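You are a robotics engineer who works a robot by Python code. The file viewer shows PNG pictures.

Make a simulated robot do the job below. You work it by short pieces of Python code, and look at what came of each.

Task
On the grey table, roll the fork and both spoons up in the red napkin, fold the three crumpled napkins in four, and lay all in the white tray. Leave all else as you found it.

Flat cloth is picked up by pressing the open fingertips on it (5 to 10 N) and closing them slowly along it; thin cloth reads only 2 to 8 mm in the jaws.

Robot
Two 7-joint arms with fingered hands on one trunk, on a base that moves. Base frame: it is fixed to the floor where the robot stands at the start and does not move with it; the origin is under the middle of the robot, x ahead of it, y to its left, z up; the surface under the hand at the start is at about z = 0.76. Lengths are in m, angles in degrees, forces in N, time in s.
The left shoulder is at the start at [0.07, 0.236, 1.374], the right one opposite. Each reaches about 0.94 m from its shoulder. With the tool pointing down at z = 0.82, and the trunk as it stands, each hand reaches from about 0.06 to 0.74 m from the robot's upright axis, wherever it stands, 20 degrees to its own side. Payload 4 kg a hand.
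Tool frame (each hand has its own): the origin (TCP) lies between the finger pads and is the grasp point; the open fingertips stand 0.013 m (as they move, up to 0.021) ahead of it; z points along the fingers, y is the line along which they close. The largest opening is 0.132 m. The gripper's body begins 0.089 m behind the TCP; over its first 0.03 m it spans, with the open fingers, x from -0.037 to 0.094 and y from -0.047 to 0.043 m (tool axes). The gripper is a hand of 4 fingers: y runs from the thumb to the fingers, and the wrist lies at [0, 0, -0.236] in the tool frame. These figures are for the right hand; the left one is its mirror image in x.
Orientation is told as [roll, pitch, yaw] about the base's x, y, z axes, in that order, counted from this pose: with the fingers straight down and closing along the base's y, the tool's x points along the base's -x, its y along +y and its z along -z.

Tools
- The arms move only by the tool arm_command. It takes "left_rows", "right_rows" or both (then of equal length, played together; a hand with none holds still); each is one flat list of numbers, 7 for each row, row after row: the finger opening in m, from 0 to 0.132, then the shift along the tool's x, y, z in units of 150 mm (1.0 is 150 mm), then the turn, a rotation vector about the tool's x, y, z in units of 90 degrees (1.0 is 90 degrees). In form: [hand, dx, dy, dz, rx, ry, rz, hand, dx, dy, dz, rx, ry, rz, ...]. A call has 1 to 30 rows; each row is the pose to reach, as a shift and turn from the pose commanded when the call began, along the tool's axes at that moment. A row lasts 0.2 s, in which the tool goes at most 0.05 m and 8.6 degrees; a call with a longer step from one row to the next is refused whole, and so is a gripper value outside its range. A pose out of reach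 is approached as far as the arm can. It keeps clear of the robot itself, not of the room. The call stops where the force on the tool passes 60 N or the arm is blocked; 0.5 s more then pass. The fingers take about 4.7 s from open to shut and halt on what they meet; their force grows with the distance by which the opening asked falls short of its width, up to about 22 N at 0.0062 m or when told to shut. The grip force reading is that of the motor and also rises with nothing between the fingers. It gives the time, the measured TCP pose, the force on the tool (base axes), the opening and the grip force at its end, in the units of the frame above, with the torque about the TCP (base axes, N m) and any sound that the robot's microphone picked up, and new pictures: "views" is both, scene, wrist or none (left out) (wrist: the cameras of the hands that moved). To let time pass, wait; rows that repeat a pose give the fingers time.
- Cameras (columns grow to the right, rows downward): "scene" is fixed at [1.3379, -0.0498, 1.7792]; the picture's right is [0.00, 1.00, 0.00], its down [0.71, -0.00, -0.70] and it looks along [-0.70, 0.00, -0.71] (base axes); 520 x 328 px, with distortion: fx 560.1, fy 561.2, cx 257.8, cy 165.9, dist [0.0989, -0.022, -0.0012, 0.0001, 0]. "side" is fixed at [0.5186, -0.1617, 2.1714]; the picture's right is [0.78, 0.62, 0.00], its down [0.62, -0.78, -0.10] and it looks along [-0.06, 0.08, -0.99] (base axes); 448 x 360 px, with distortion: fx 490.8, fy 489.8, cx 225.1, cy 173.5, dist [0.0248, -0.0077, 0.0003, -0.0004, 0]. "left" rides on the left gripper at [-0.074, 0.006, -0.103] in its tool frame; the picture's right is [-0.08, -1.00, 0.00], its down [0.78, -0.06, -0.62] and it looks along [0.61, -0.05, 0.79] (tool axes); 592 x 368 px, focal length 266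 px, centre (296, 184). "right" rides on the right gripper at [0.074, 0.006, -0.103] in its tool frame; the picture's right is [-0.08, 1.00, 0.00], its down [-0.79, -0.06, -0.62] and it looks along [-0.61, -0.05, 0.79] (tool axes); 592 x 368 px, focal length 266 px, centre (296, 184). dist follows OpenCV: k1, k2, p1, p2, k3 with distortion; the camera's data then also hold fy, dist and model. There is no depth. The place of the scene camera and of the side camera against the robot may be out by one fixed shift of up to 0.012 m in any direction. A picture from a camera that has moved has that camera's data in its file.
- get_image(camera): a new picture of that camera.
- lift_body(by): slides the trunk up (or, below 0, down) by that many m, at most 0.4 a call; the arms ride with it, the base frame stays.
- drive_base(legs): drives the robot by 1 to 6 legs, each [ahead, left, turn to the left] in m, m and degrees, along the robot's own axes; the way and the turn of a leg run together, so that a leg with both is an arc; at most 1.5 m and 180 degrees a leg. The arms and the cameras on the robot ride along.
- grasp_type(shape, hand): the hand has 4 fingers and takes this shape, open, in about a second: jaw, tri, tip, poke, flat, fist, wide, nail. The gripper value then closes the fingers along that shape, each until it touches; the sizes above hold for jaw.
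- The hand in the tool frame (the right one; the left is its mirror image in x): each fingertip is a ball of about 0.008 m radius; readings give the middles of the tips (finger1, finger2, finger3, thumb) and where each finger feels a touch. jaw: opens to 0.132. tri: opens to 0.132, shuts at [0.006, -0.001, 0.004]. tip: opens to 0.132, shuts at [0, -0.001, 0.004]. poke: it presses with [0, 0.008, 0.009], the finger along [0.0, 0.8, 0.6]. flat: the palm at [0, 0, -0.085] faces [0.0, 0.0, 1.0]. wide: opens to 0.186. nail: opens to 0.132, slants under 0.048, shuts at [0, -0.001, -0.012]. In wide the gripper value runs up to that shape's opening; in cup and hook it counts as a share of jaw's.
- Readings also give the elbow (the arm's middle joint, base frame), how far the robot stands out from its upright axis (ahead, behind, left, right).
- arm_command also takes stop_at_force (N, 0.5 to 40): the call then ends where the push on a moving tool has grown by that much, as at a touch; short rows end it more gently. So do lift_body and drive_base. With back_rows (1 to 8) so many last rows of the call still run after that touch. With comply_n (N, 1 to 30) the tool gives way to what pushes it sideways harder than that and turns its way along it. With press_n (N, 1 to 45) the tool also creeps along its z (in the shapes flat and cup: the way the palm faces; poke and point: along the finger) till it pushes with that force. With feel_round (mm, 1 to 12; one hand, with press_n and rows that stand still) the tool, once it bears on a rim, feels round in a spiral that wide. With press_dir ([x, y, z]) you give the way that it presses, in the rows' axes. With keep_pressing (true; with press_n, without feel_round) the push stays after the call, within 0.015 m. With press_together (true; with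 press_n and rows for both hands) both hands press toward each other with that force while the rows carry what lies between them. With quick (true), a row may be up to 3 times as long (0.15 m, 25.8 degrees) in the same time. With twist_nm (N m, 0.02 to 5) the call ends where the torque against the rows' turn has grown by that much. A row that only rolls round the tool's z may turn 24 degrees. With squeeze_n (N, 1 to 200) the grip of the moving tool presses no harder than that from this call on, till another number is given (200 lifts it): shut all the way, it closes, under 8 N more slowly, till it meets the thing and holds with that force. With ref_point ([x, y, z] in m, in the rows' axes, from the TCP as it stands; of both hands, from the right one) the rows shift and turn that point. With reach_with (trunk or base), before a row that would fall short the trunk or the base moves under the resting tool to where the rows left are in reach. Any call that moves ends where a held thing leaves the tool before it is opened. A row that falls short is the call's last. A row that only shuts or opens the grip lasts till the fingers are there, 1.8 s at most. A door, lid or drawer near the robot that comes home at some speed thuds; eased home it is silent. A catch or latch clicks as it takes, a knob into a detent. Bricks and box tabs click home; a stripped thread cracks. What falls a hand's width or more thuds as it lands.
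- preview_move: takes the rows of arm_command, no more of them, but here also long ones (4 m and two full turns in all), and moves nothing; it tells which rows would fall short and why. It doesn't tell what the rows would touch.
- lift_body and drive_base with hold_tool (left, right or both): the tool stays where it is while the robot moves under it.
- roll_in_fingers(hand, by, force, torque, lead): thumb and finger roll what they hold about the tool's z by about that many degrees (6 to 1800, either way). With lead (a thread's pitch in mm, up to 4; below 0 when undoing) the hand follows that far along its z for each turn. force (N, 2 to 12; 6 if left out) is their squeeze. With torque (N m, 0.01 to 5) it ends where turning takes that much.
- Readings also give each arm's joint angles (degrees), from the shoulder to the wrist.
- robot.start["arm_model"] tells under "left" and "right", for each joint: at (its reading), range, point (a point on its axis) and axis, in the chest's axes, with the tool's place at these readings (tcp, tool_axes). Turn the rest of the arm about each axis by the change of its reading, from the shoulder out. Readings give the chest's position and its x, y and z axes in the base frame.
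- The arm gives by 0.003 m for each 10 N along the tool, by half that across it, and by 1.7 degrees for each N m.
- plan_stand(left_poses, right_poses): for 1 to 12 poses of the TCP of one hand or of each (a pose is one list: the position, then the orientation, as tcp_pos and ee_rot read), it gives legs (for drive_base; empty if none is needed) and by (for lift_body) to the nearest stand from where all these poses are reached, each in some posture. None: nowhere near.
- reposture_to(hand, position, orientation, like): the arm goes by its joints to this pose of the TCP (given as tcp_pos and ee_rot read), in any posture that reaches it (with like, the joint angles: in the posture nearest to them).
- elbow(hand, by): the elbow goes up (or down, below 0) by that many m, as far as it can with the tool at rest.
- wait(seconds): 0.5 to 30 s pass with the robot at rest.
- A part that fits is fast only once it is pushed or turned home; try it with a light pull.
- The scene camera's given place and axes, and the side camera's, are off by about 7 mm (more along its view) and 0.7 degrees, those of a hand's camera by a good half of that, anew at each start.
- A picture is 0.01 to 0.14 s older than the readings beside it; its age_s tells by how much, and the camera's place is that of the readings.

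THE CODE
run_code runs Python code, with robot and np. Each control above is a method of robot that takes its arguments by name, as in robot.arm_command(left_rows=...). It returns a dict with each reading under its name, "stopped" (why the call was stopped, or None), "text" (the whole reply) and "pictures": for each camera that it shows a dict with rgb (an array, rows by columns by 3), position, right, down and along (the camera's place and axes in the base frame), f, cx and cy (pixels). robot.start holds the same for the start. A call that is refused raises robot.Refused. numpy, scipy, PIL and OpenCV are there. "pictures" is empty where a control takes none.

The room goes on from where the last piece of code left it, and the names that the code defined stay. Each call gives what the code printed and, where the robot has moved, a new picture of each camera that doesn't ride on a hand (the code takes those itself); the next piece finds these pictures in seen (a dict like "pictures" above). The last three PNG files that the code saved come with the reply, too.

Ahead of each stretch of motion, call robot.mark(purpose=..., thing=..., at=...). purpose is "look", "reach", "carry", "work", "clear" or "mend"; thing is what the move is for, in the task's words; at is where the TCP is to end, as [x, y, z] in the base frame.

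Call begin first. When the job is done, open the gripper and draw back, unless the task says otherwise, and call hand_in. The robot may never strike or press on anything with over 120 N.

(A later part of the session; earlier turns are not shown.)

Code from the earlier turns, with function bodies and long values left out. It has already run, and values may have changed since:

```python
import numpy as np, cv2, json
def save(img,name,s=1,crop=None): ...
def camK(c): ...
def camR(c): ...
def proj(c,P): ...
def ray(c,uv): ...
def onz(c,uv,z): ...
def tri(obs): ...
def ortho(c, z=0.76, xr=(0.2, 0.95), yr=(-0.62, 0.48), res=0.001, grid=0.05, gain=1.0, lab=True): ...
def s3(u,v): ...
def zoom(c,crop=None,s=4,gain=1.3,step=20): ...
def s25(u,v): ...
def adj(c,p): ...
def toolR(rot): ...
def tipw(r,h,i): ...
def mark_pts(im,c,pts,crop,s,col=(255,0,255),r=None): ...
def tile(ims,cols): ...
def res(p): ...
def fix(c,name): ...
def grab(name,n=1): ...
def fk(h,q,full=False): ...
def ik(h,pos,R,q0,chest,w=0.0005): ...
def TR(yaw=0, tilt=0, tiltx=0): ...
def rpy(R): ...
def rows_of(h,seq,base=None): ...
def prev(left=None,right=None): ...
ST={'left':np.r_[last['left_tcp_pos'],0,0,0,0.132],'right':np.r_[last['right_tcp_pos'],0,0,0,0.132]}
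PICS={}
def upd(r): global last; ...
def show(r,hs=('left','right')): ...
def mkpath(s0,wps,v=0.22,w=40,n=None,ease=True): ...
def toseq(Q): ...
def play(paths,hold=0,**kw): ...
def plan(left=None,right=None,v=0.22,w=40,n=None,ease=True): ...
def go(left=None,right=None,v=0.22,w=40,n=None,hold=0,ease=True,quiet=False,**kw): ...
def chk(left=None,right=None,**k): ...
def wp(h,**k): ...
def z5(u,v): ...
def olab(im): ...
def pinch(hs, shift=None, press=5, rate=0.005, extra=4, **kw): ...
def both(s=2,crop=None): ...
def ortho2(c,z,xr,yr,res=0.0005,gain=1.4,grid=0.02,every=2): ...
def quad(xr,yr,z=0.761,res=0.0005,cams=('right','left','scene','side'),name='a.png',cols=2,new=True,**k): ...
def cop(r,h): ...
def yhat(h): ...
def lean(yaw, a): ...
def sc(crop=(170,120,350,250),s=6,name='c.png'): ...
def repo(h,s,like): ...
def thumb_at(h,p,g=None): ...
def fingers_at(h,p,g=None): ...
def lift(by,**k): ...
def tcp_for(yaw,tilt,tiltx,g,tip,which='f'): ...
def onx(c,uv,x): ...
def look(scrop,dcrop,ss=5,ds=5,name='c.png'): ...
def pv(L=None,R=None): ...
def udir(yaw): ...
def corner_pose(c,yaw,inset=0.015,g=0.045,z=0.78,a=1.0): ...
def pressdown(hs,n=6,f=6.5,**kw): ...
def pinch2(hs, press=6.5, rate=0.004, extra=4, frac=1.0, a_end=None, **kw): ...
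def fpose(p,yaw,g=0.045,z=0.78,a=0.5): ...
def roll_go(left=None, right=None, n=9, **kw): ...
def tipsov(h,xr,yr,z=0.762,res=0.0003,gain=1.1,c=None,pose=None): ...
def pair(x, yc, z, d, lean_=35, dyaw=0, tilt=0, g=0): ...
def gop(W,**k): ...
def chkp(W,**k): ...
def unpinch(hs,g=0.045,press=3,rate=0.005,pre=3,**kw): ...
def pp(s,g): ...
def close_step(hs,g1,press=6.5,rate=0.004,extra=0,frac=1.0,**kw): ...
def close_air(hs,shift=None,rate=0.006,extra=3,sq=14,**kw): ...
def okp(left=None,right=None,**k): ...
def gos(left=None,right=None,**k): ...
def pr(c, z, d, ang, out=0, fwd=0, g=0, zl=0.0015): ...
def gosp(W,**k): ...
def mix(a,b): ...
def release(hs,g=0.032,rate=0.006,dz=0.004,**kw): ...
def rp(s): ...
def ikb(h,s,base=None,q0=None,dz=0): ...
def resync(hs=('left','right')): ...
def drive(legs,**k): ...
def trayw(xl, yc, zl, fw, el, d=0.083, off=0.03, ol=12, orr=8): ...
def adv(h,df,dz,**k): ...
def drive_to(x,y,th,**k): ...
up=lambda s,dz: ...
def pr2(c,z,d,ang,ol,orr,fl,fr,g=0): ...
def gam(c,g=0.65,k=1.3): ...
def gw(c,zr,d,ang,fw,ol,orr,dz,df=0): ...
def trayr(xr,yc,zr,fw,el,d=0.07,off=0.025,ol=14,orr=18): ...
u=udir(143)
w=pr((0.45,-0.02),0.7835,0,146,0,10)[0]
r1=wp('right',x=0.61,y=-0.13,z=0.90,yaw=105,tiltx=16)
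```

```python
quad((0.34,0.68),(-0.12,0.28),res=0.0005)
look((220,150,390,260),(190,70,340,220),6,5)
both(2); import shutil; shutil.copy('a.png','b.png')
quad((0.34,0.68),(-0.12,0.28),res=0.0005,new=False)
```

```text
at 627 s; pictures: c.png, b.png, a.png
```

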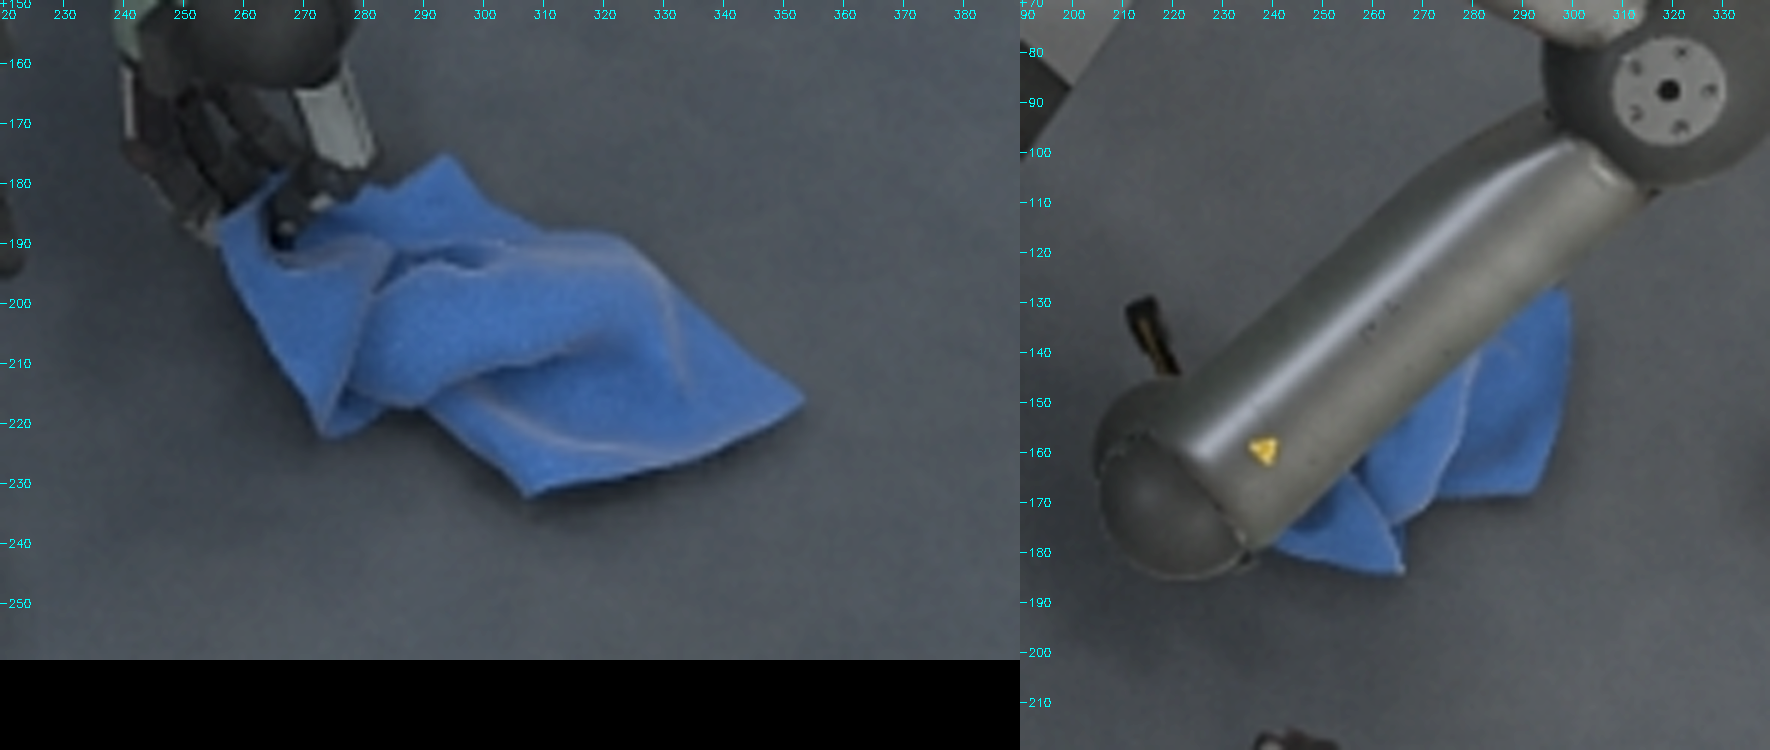

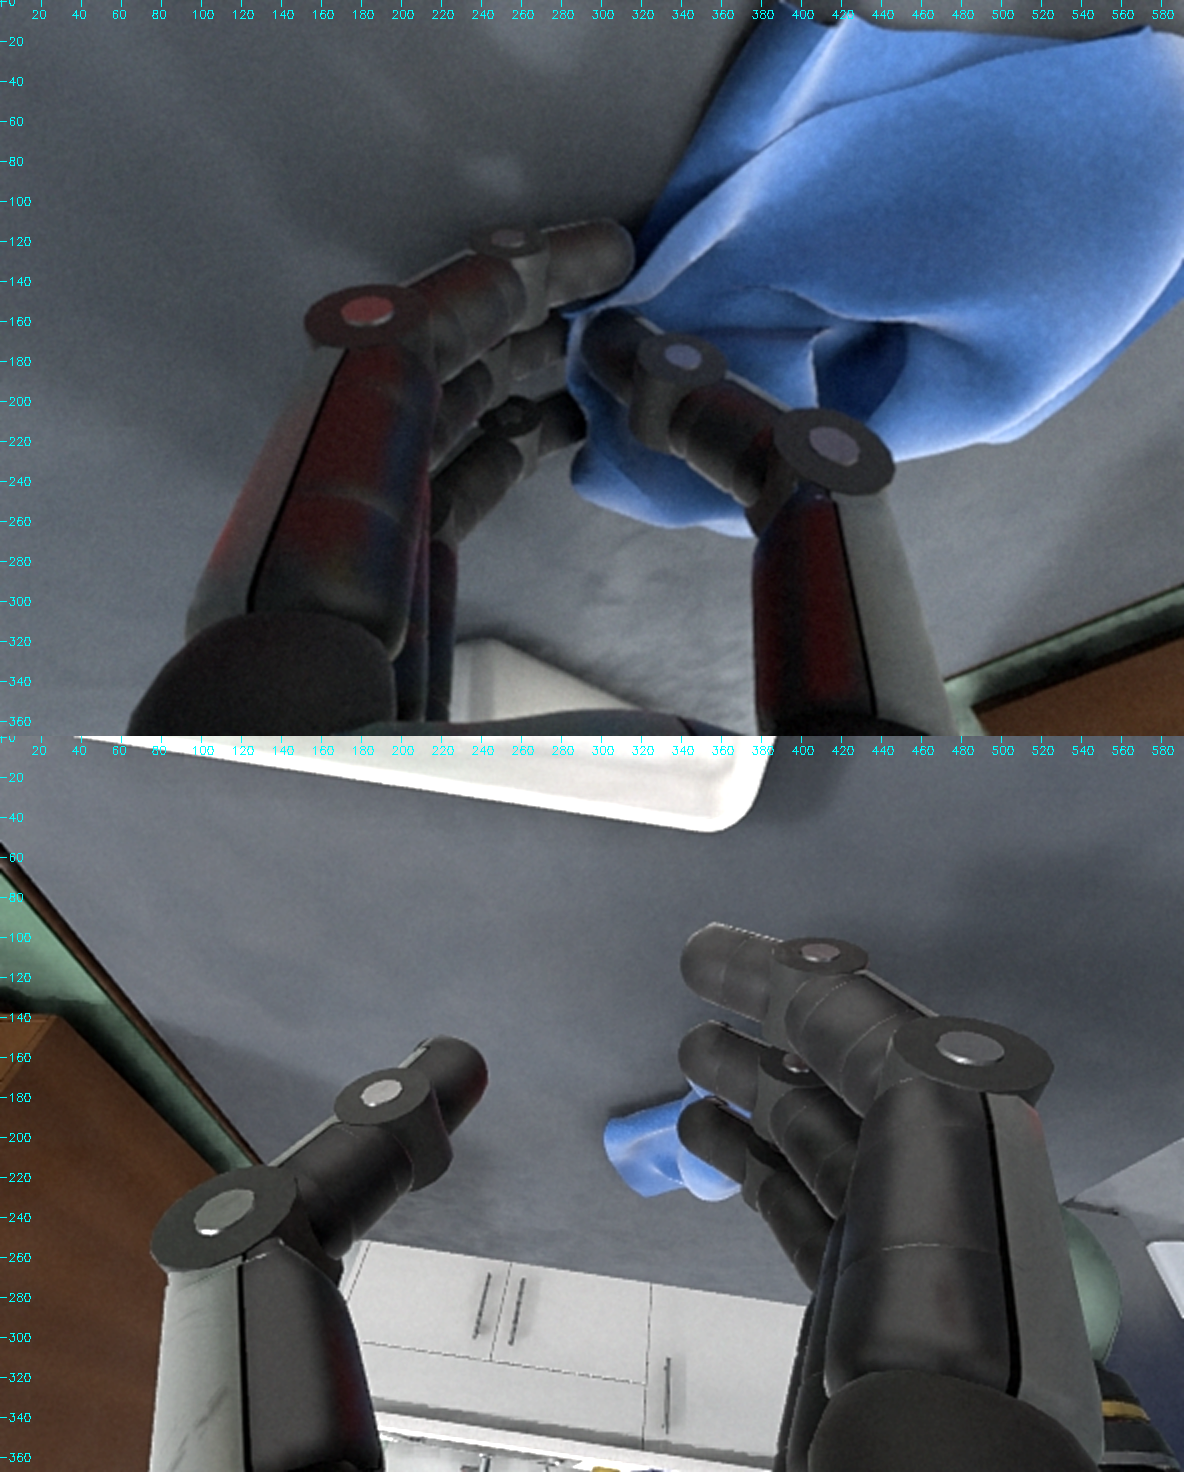

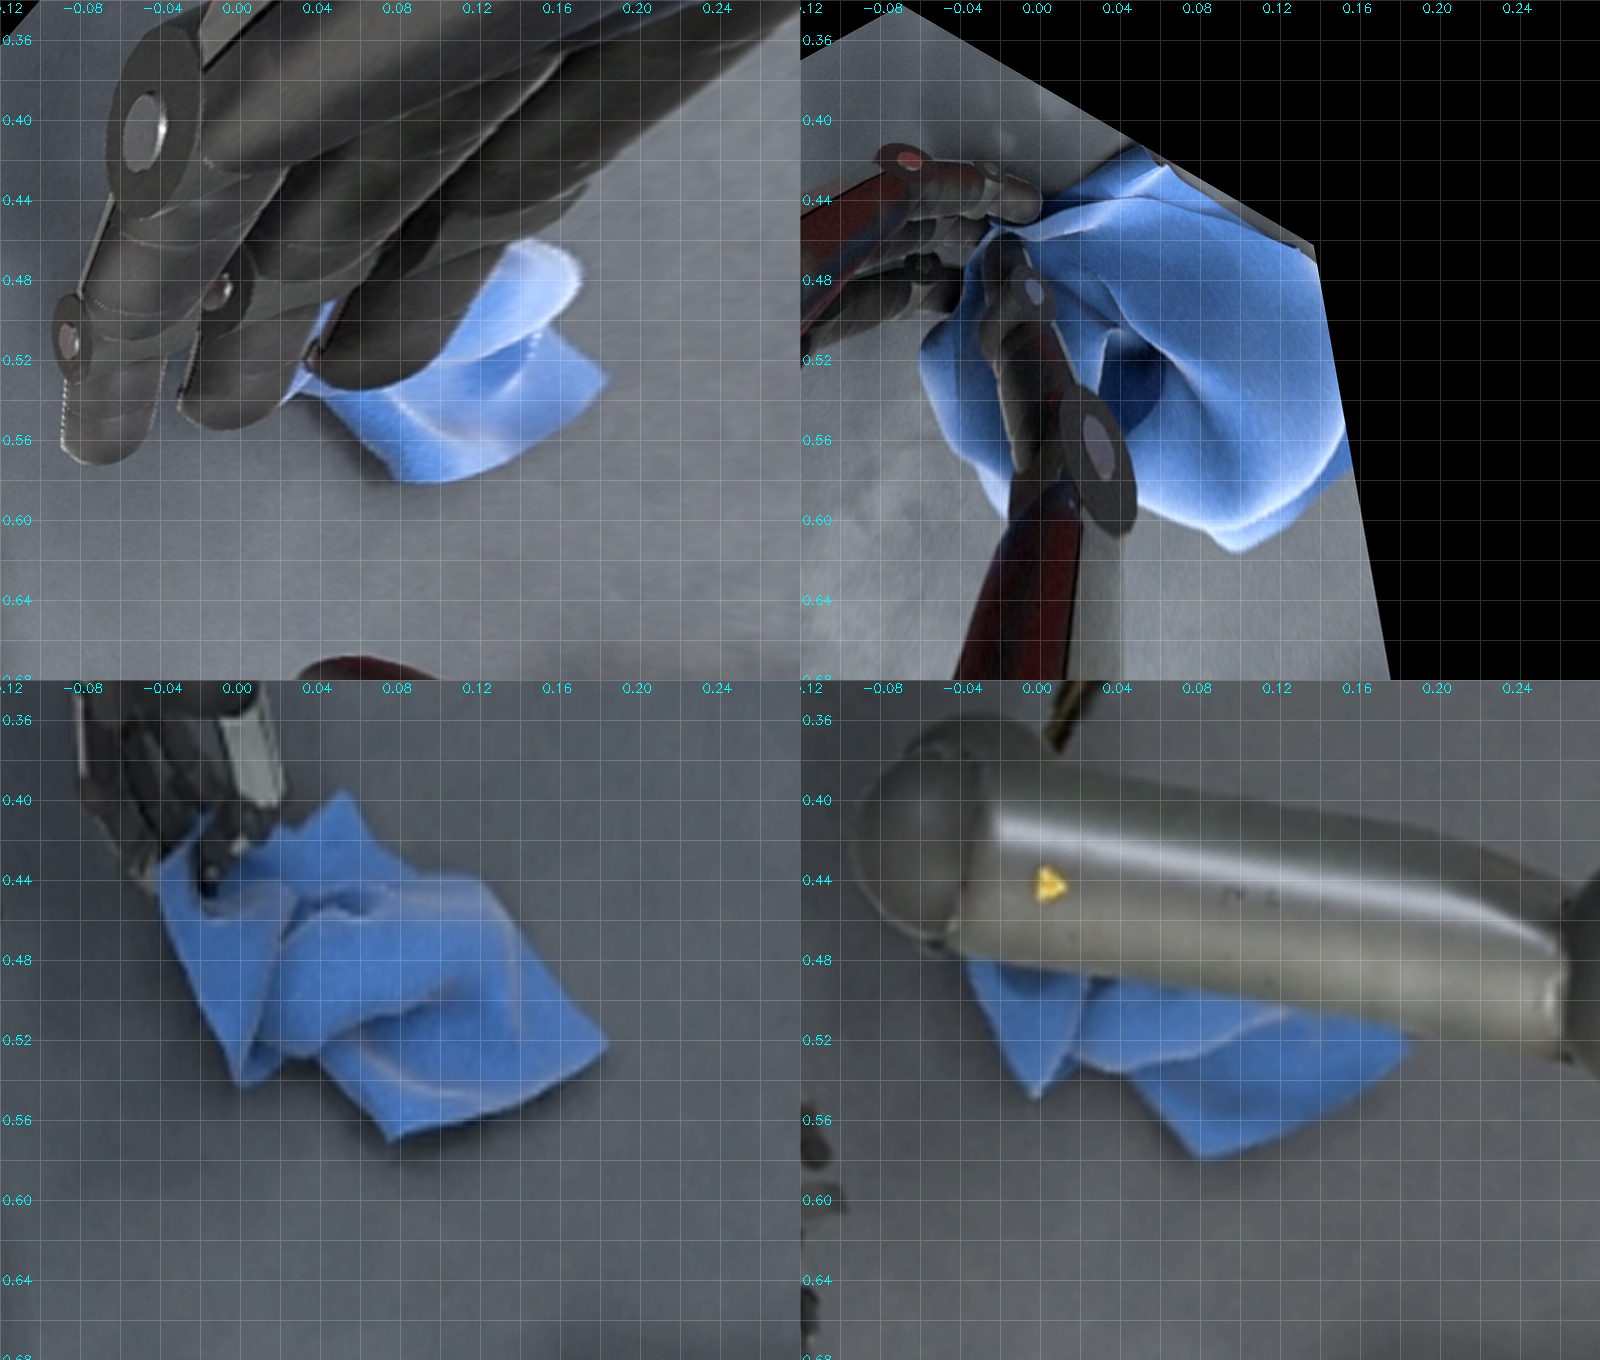

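```python
PICS['left']=grab('left',3)
save(zoom(PICS['left'],(260,0,592,290),5,1.4,20),'a.png')
print(PICS['left']['position'])
print('P_far',tri([('scene',(274,222)),('side',(266,184))]) if False else tri([(PICS['scene'],(274,222)),(PICS['side'],(266,184))]))
print('P_far2',tri([(PICS['scene'],(308,232)),(PICS['side'],(292,168))]))
print('B3',tri([(PICS['scene'],(354,216)),(PICS['side'],(298,127))]))
print('near pt',tri([(PICS['scene'],(294,175)),(PICS['left'],(423,7))]))
print('near pt b',tri([(PICS['scene'],(294,175)),(PICS['left'],(395,0))]))
print('lp',tri([(PICS['scene'],(256,187)),(PICS['left'],(285,238))]))
print('lp2',tri([(PICS['scene'],(282,190)),(PICS['left'],(406,168))]))
print('lp3',tri([(PICS['scene'],(274,222)),(PICS['left'],(376,268))]))
sc((235,160,365,240),12,'c.png');
```

```text
[0.3745 0.003  0.8843]
P_far (array([ 0.54792785, -0.00214352,  0.76790837]), [0.0018483854108354723, 0.0018483854108354105])
P_far2 (array([0.57878357, 0.07605326, 0.7732654 ]), [0.0013955314363970144, 0.0013955314363970227])
B3 (array([0.52056933, 0.18590206, 0.75928923]), [0.0004620043859530821, 0.00046200438595305865])
near pt (array([0.4140914 , 0.0510702 , 0.78286124]), [0.0012502718760892414, 0.0012502718760892238])
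near pt b (array([0.4087828 , 0.04887038, 0.77543959]), [0.0018255778809228784, 0.0018255778809228938])
lp (array([ 0.46918975, -0.04095772,  0.79824108]), [0.0010041912111410792, 0.0010041912111410937])
lp2 (array([0.47107655, 0.02281413, 0.79223867]), [0.0039052385786097054, 0.003905238578609686])
lp3 (array([ 0.55907932, -0.00728854,  0.78312195]), [0.006332510889521712, 0.006332510889521723])
at 627 s; pictures: a.png, c.png
```

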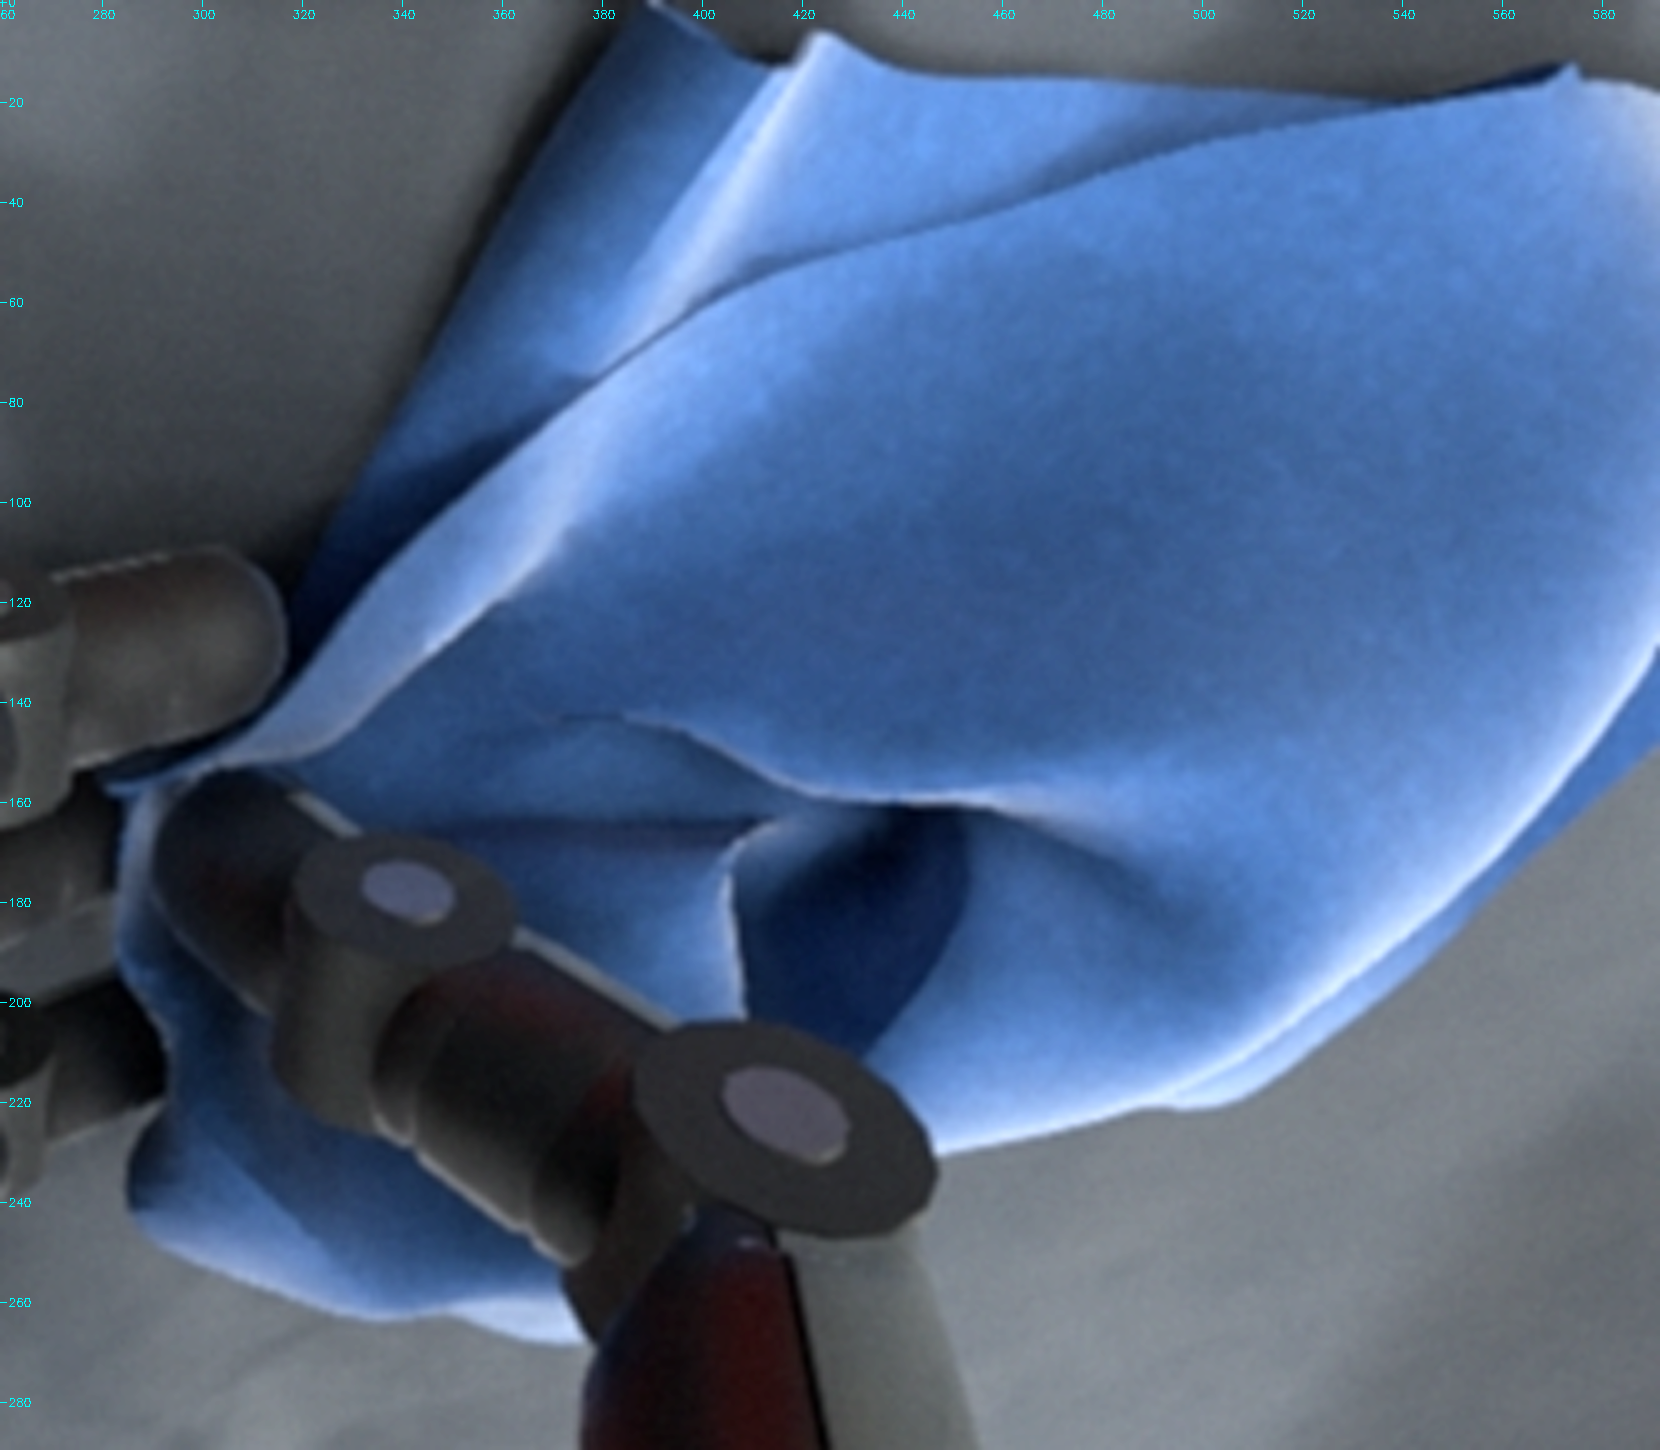

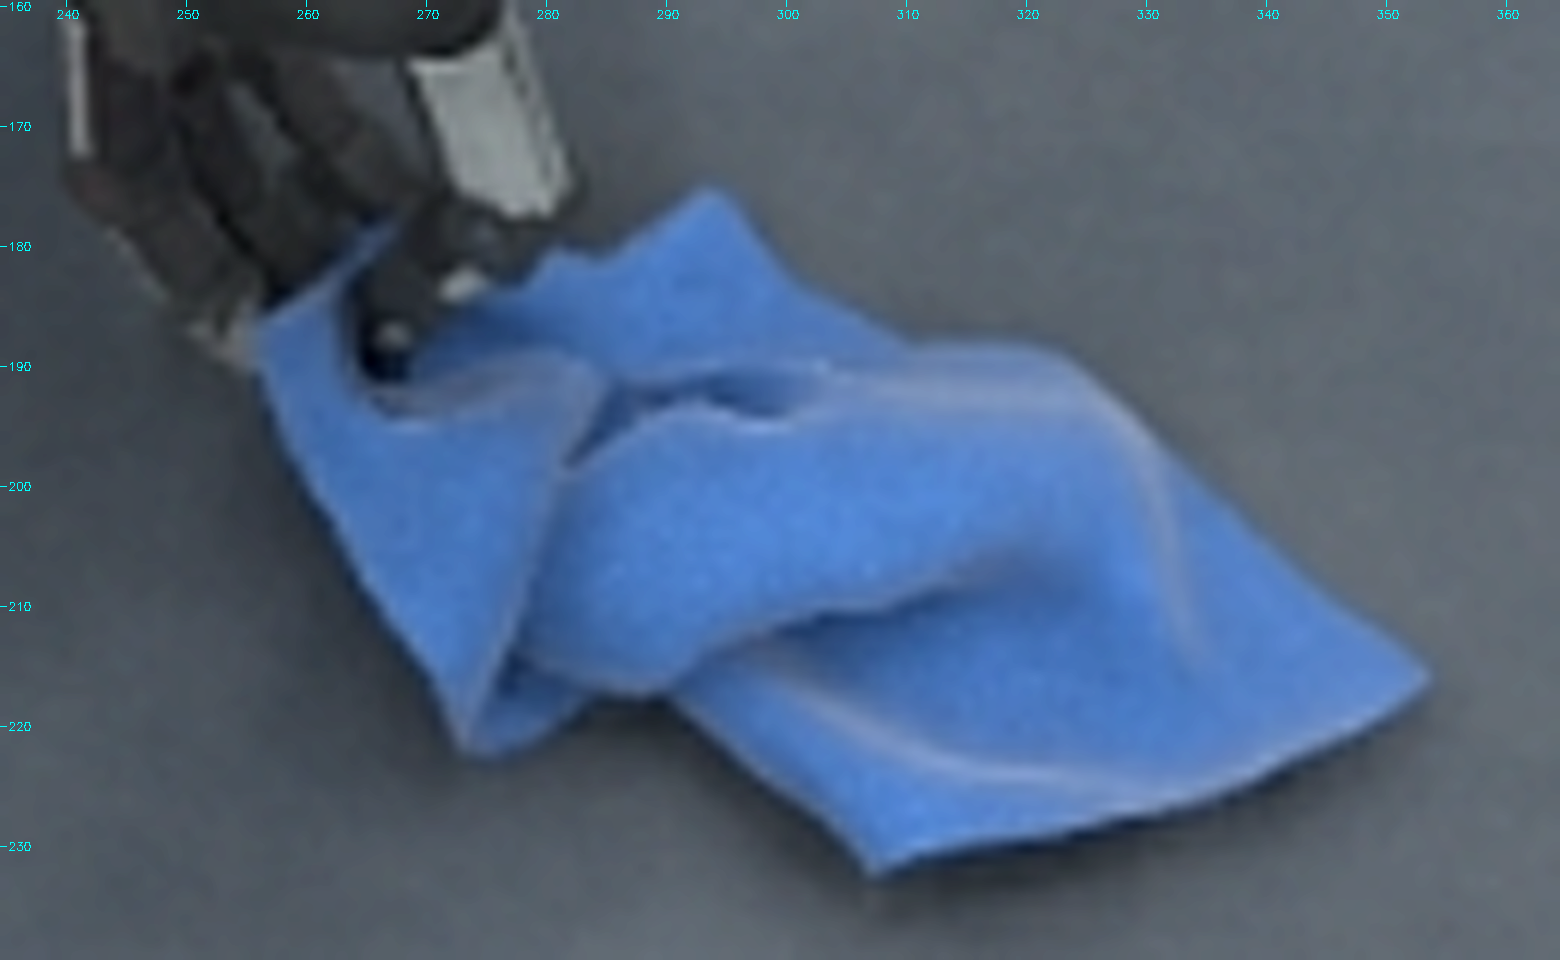

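```python
robot.mark(purpose='clear',thing='blue napkin corner',at=[0.43,-0.045,0.80])
u=udir(ST['left'][3])
s1=ST['left'].copy(); s1[:2]+=u*0.018+np.array([-0.004,0]); s1[2]=0.781; s1[3:6]=lean(s1[3],4)
s2=s1.copy(); s2[:2]+=u*0.016; s2[6]=0.032; s2[2]=0.783; s2[3:6]=lean(s1[3],1)
go(left=[s1],n=4); go(left=[s2],n=6,ease=False)
robot.mark(purpose='reach',thing='blue napkin corners',at=[0.525,0.165,0.83])
a=up(ST['left'],0.045)
b=np.array([0.47,0.07,0.865,-290,0,0,0.036]); c=np.array([0.522,0.160,0.835,-360,0,0,0.038])
r0=ST['right'].copy()
ra=r0.copy(); rb=np.array([0.55,-0.12,0.895,120,-2,8,0.04]); rc=np.array([0.45,-0.045,0.85,142,0,0,0.038])
print(okp([a,b,c],[ra,rb,rc],v=0.2))
```

```text
t 628.1 stopped: None
  left [0.4365, -0.0347, 0.7813] [3.6, 0.0, 145.9] F [-0.3, -1.4, 0.4] w 0.0024 gf 14.3 q [80.0, 19.3, -116.8, 109.4, -60.9, -17.0, 59.0]
   {"left joints allow a turn about the tool's z of": [240.0, -120.0]}
t 629.7 stopped: None
  left [0.4267, -0.0482, 0.7832] [1.3, 0.1, 146.5] F [-0.2, -1.3, 0.1] w 0.0315 gf 0.0 q [79.7, 15.0, -116.4, 109.2, -64.1, -18.5, 64.6]
   {"left joints allow a turn about the tool's z of": [250.0, -110.0]}
True
at 630 s; pictures: scene, side
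```

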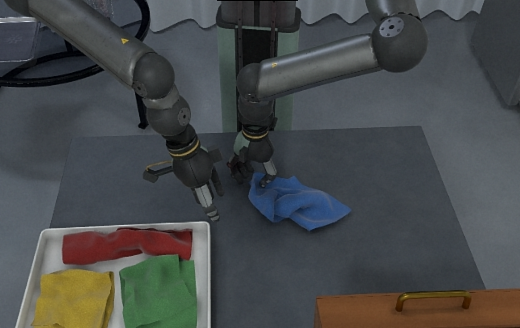

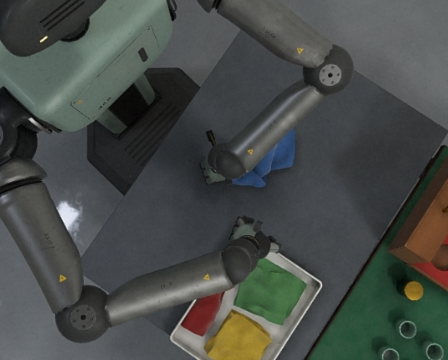

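```python
PICS['left']=grab('left',2)
save(zoom(PICS['left'],(200,0,592,290),4,1.4,20),'a.png')
look((220,150,390,260),(190,70,340,220),6,5)
```

```text
at 630 s; pictures: a.png, c.png
```

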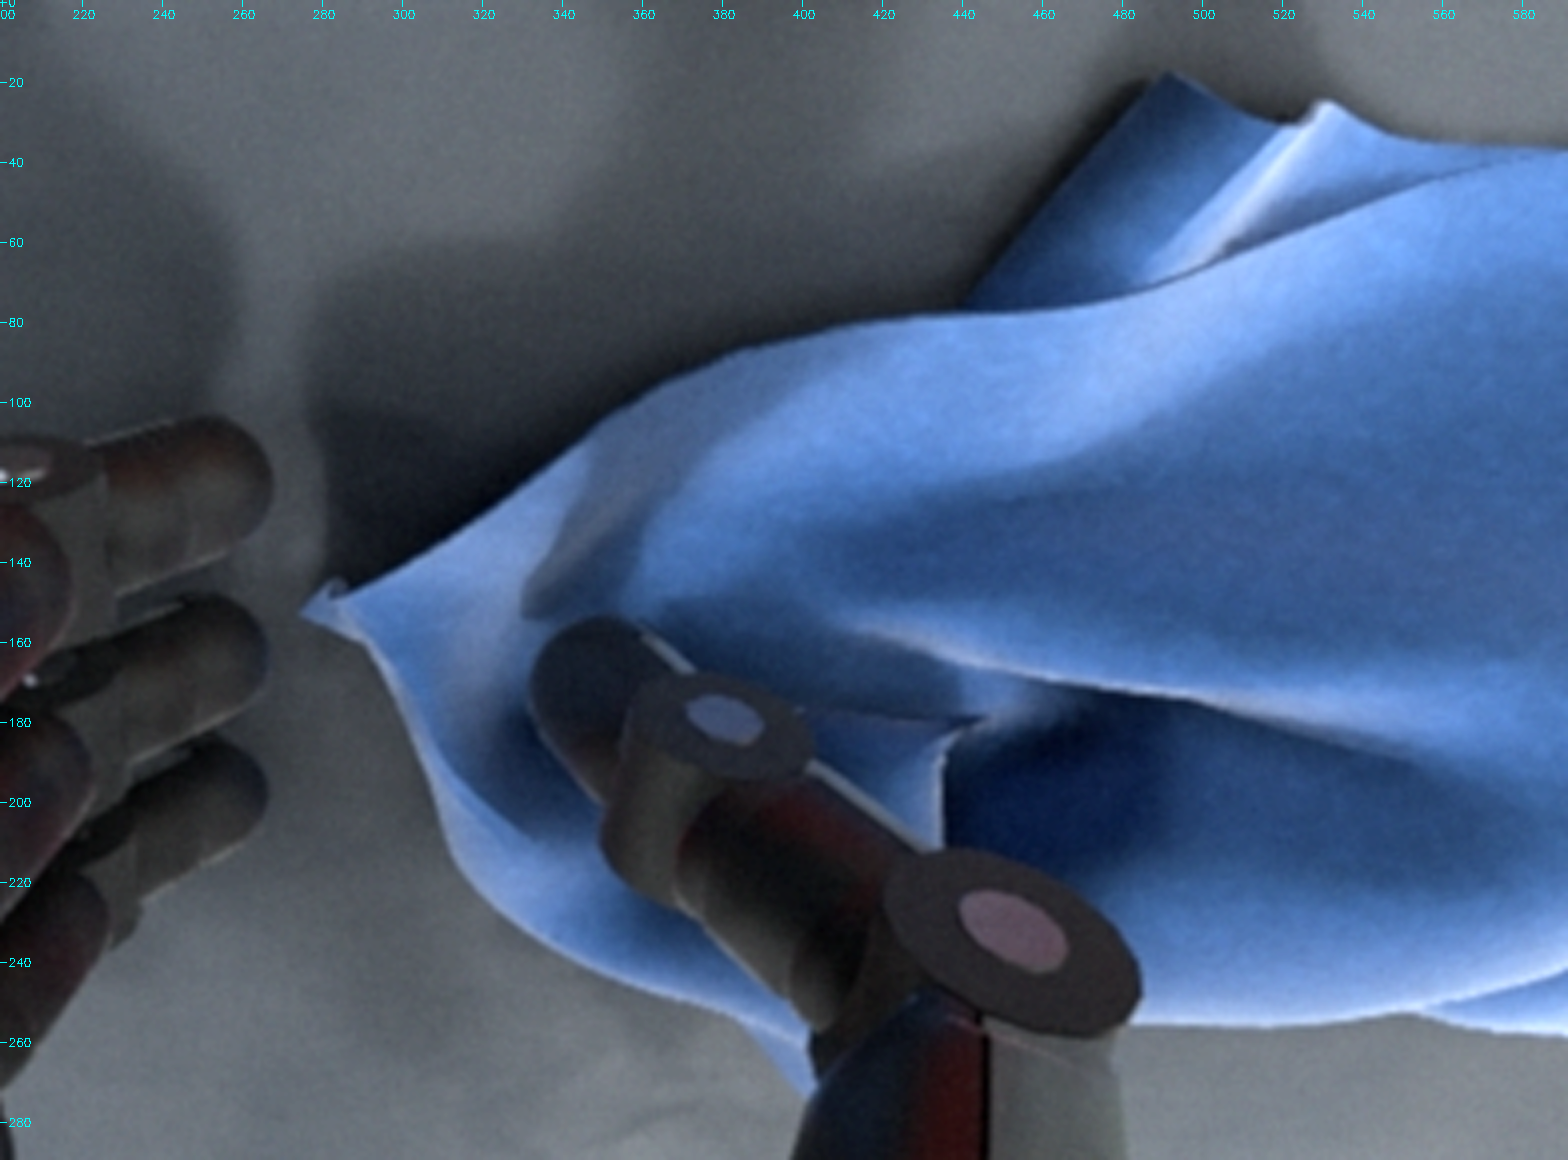

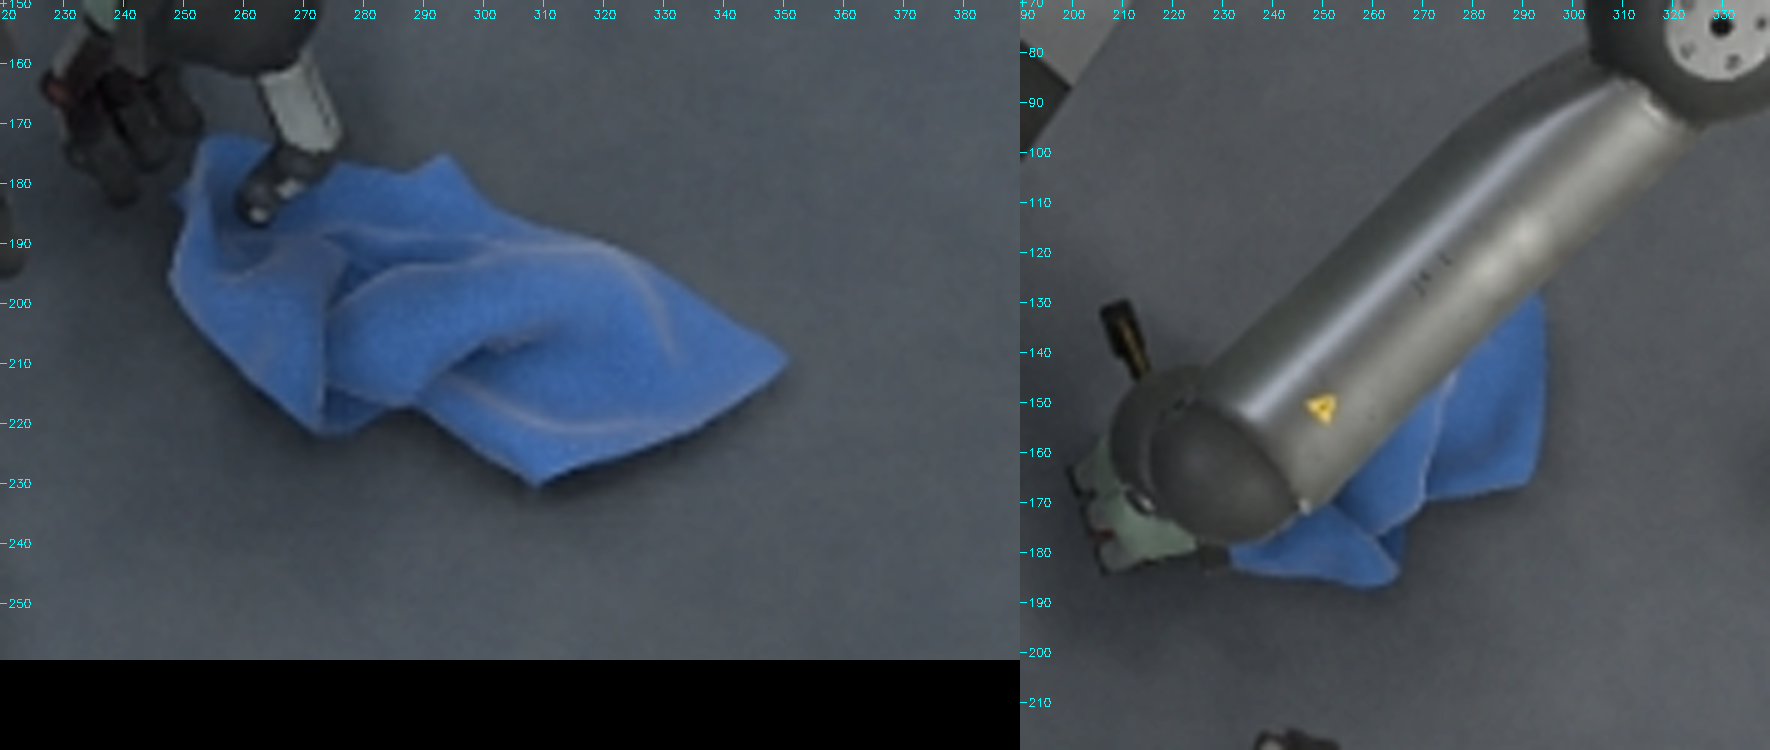

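```python
print(onz(PICS['scene'],(351,209),0.761)[0])
robot.mark(purpose='reach',thing='blue napkin corners',at=[0.51,0.16,0.825])
a=up(ST['left'],0.05)
b=np.array([0.46,0.06,0.865,-290,0,0,0.036]); c=np.array([0.510,0.158,0.828,-358,0,0,0.038])
r0=ST['right'].copy()
ra=r0.copy(); ra[:3]+=[-0.005,0,0]; rb=np.array([0.55,-0.12,0.895,120,-2,8,0.04]); rc=np.array([0.432,-0.048,0.845,146,0,0,0.036])
gos([a,b,c],[ra,rb,rc],v=0.2)
quad((0.36,0.62),(-0.12,0.26),res=0.00045)
both(2); shutil.copy('a.png','b.png')
quad((0.36,0.62),(-0.12,0.26),res=0.00045,new=False)
```

```text
[0.50123809 0.18051519 0.761     ]
t 634.6 stopped: None
  left [0.5099, 0.158, 0.8281] [0.0, 0.2, 1.9] F [-0.3, -1.6, 0.3] w 0.0366 gf 0.0 q [92.5, 47.6, -123.4, 115.0, -60.4, -11.2, -108.2]
  right [0.4327, -0.0474, 0.8445] [0.0, -0.2, 145.9] F [-0.1, 0.8, -0.1] w 0.037 gf 0.1 q [86.4, 2.4, -111.3, 105.3, -70.0, -9.1, -49.9]
   {"left joints allow a turn about the tool's z of": [70.0, -280.0], "right joints allow a turn about the tool's z of": [220.0, -130.0]}
at 635 s; pictures: scene, side, b.png, a.png
```

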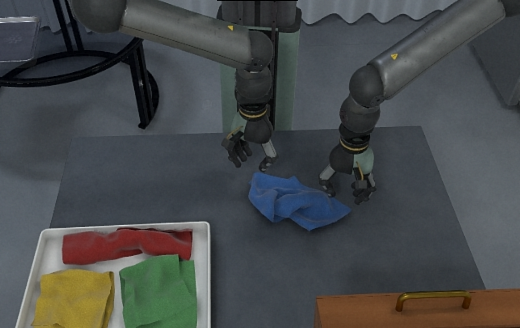

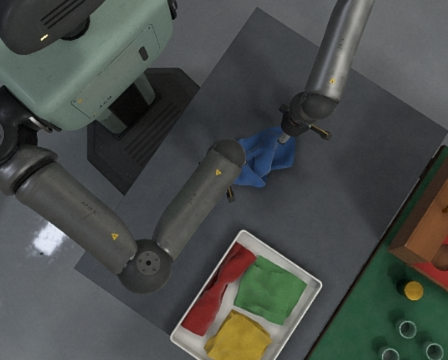

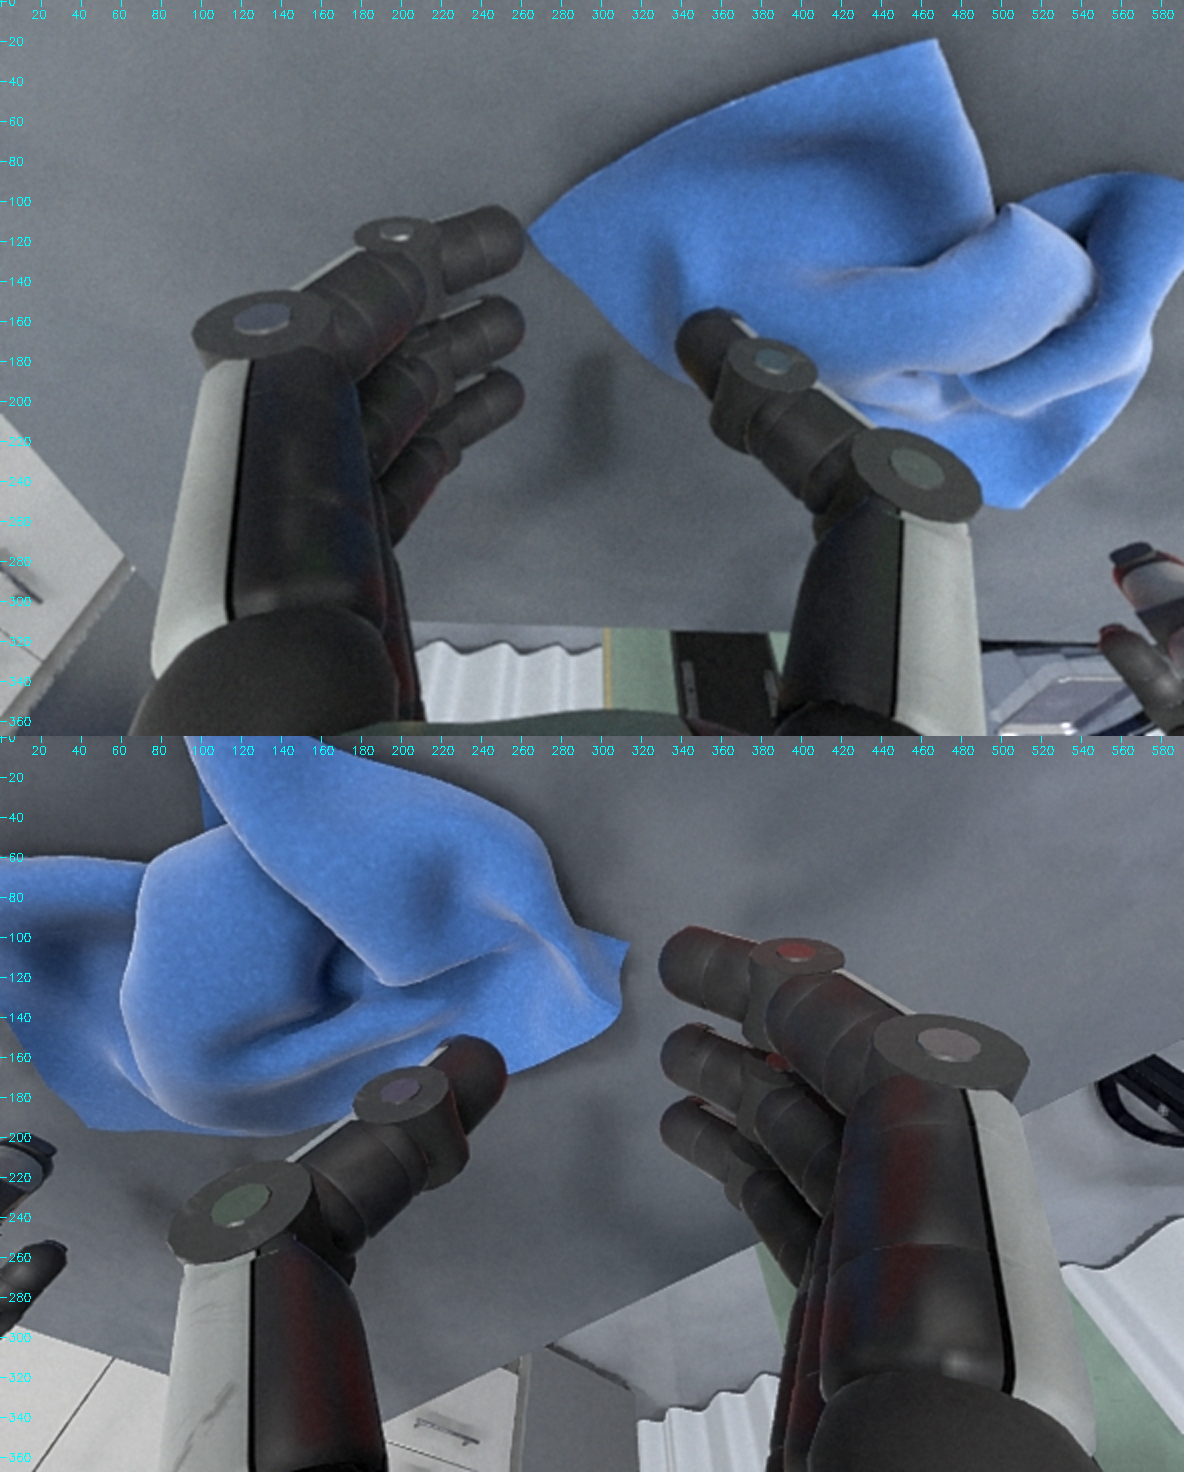

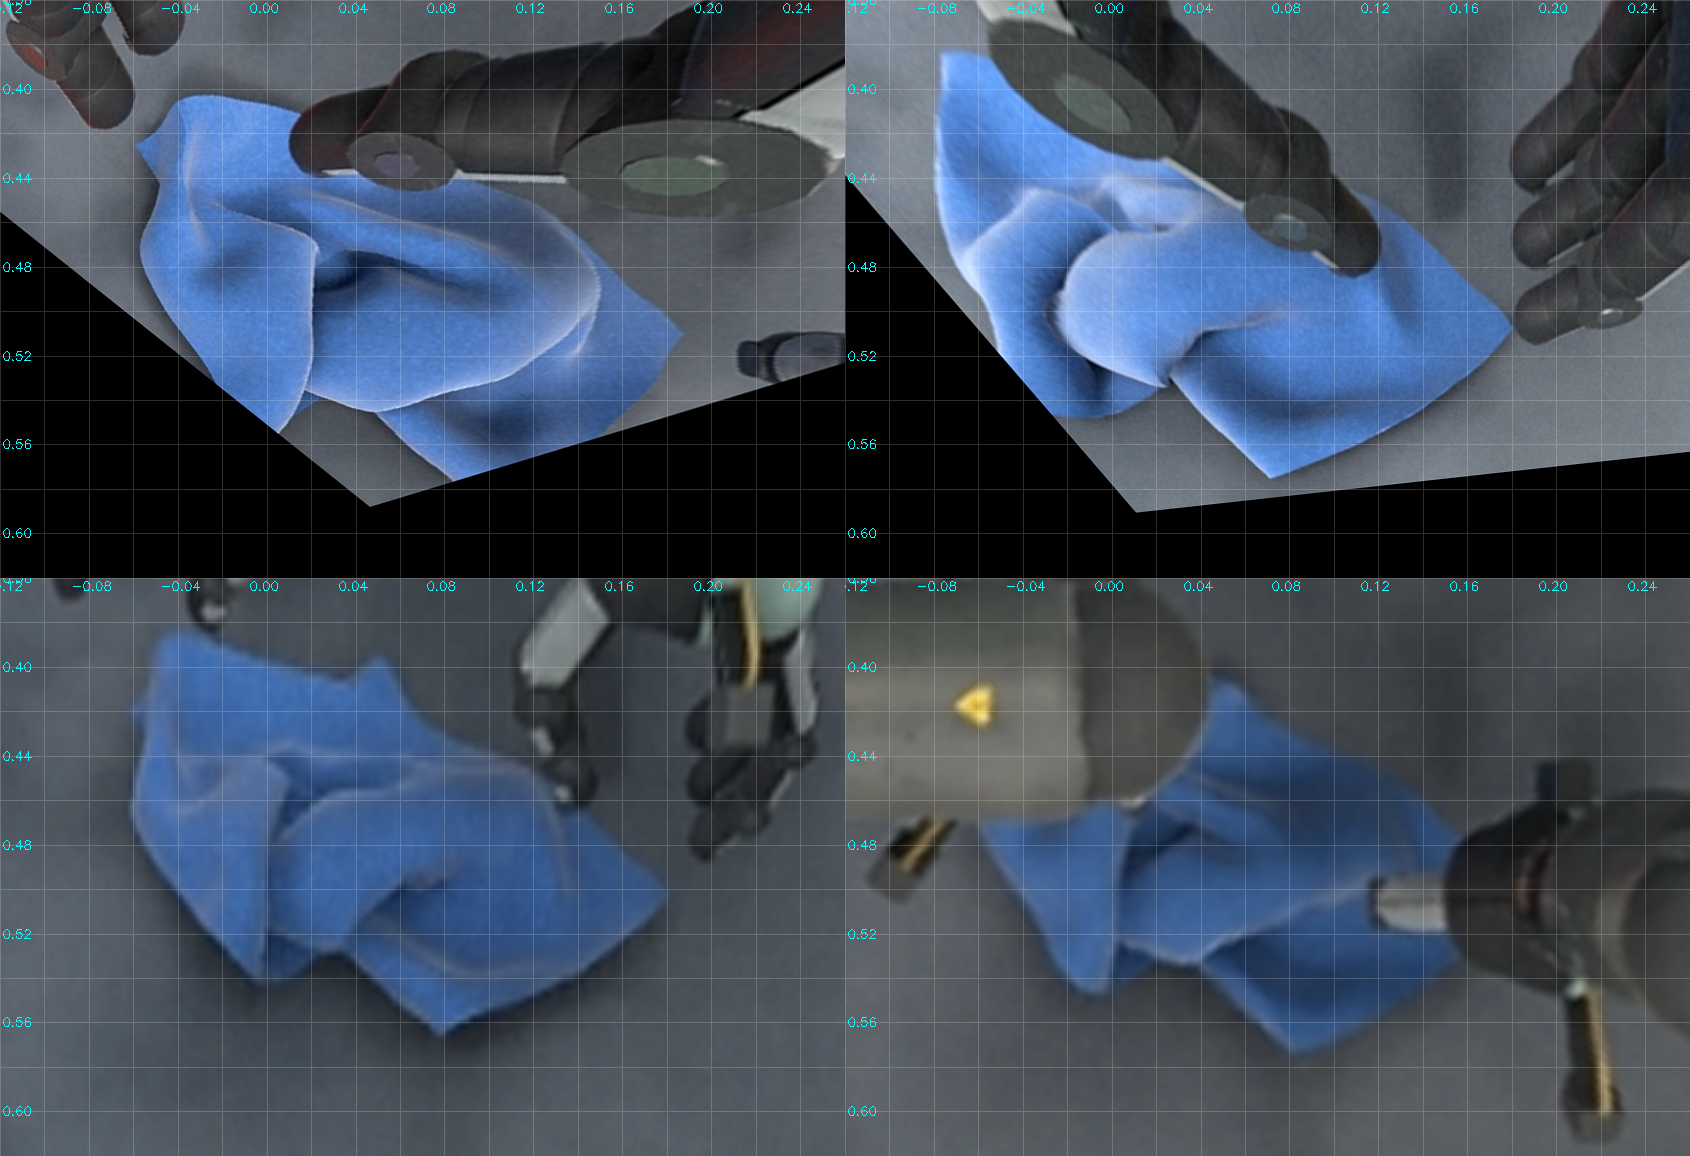

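```python
PICS['right']=grab('right',3)
save(zoom(PICS['right'],(180,30,350,190),8,1.4,10),'a.png')
print('tip',tri([(PICS['right'],(314,103)),(PICS['scene'],(248,182))]))
print('hump',tri([(PICS['right'],(310,137)),(PICS['scene'],(254,172))]))
print('hem',tri([(PICS['right'],(272,55)),(PICS['scene'],(248,197))]))
print('B3',onz(PICS['left'],(262,115),0.761)[0], tri([(PICS['left'],(262,115)),(PICS['scene'],(351,209))]))
sc((235,160,365,240),12,'c.png');
```

```text
tip (array([ 0.42951308, -0.06120459,  0.77232129]), [3.519146701064056e-05, 3.519146701059827e-05])
hump (array([ 0.41984515, -0.04855732,  0.79546265]), [0.0020526570153667277, 0.00205265701536674])
hem (array([ 0.46893892, -0.05895141,  0.76364243]), [0.0017980072551778059, 0.0017980072551778033])
B3 [0.50712011 0.18098039 0.761     ] (array([0.51255981, 0.17872738, 0.77401231]), [0.0012121653256447853, 0.00121216532564473])
at 635 s; pictures: a.png, c.png
```

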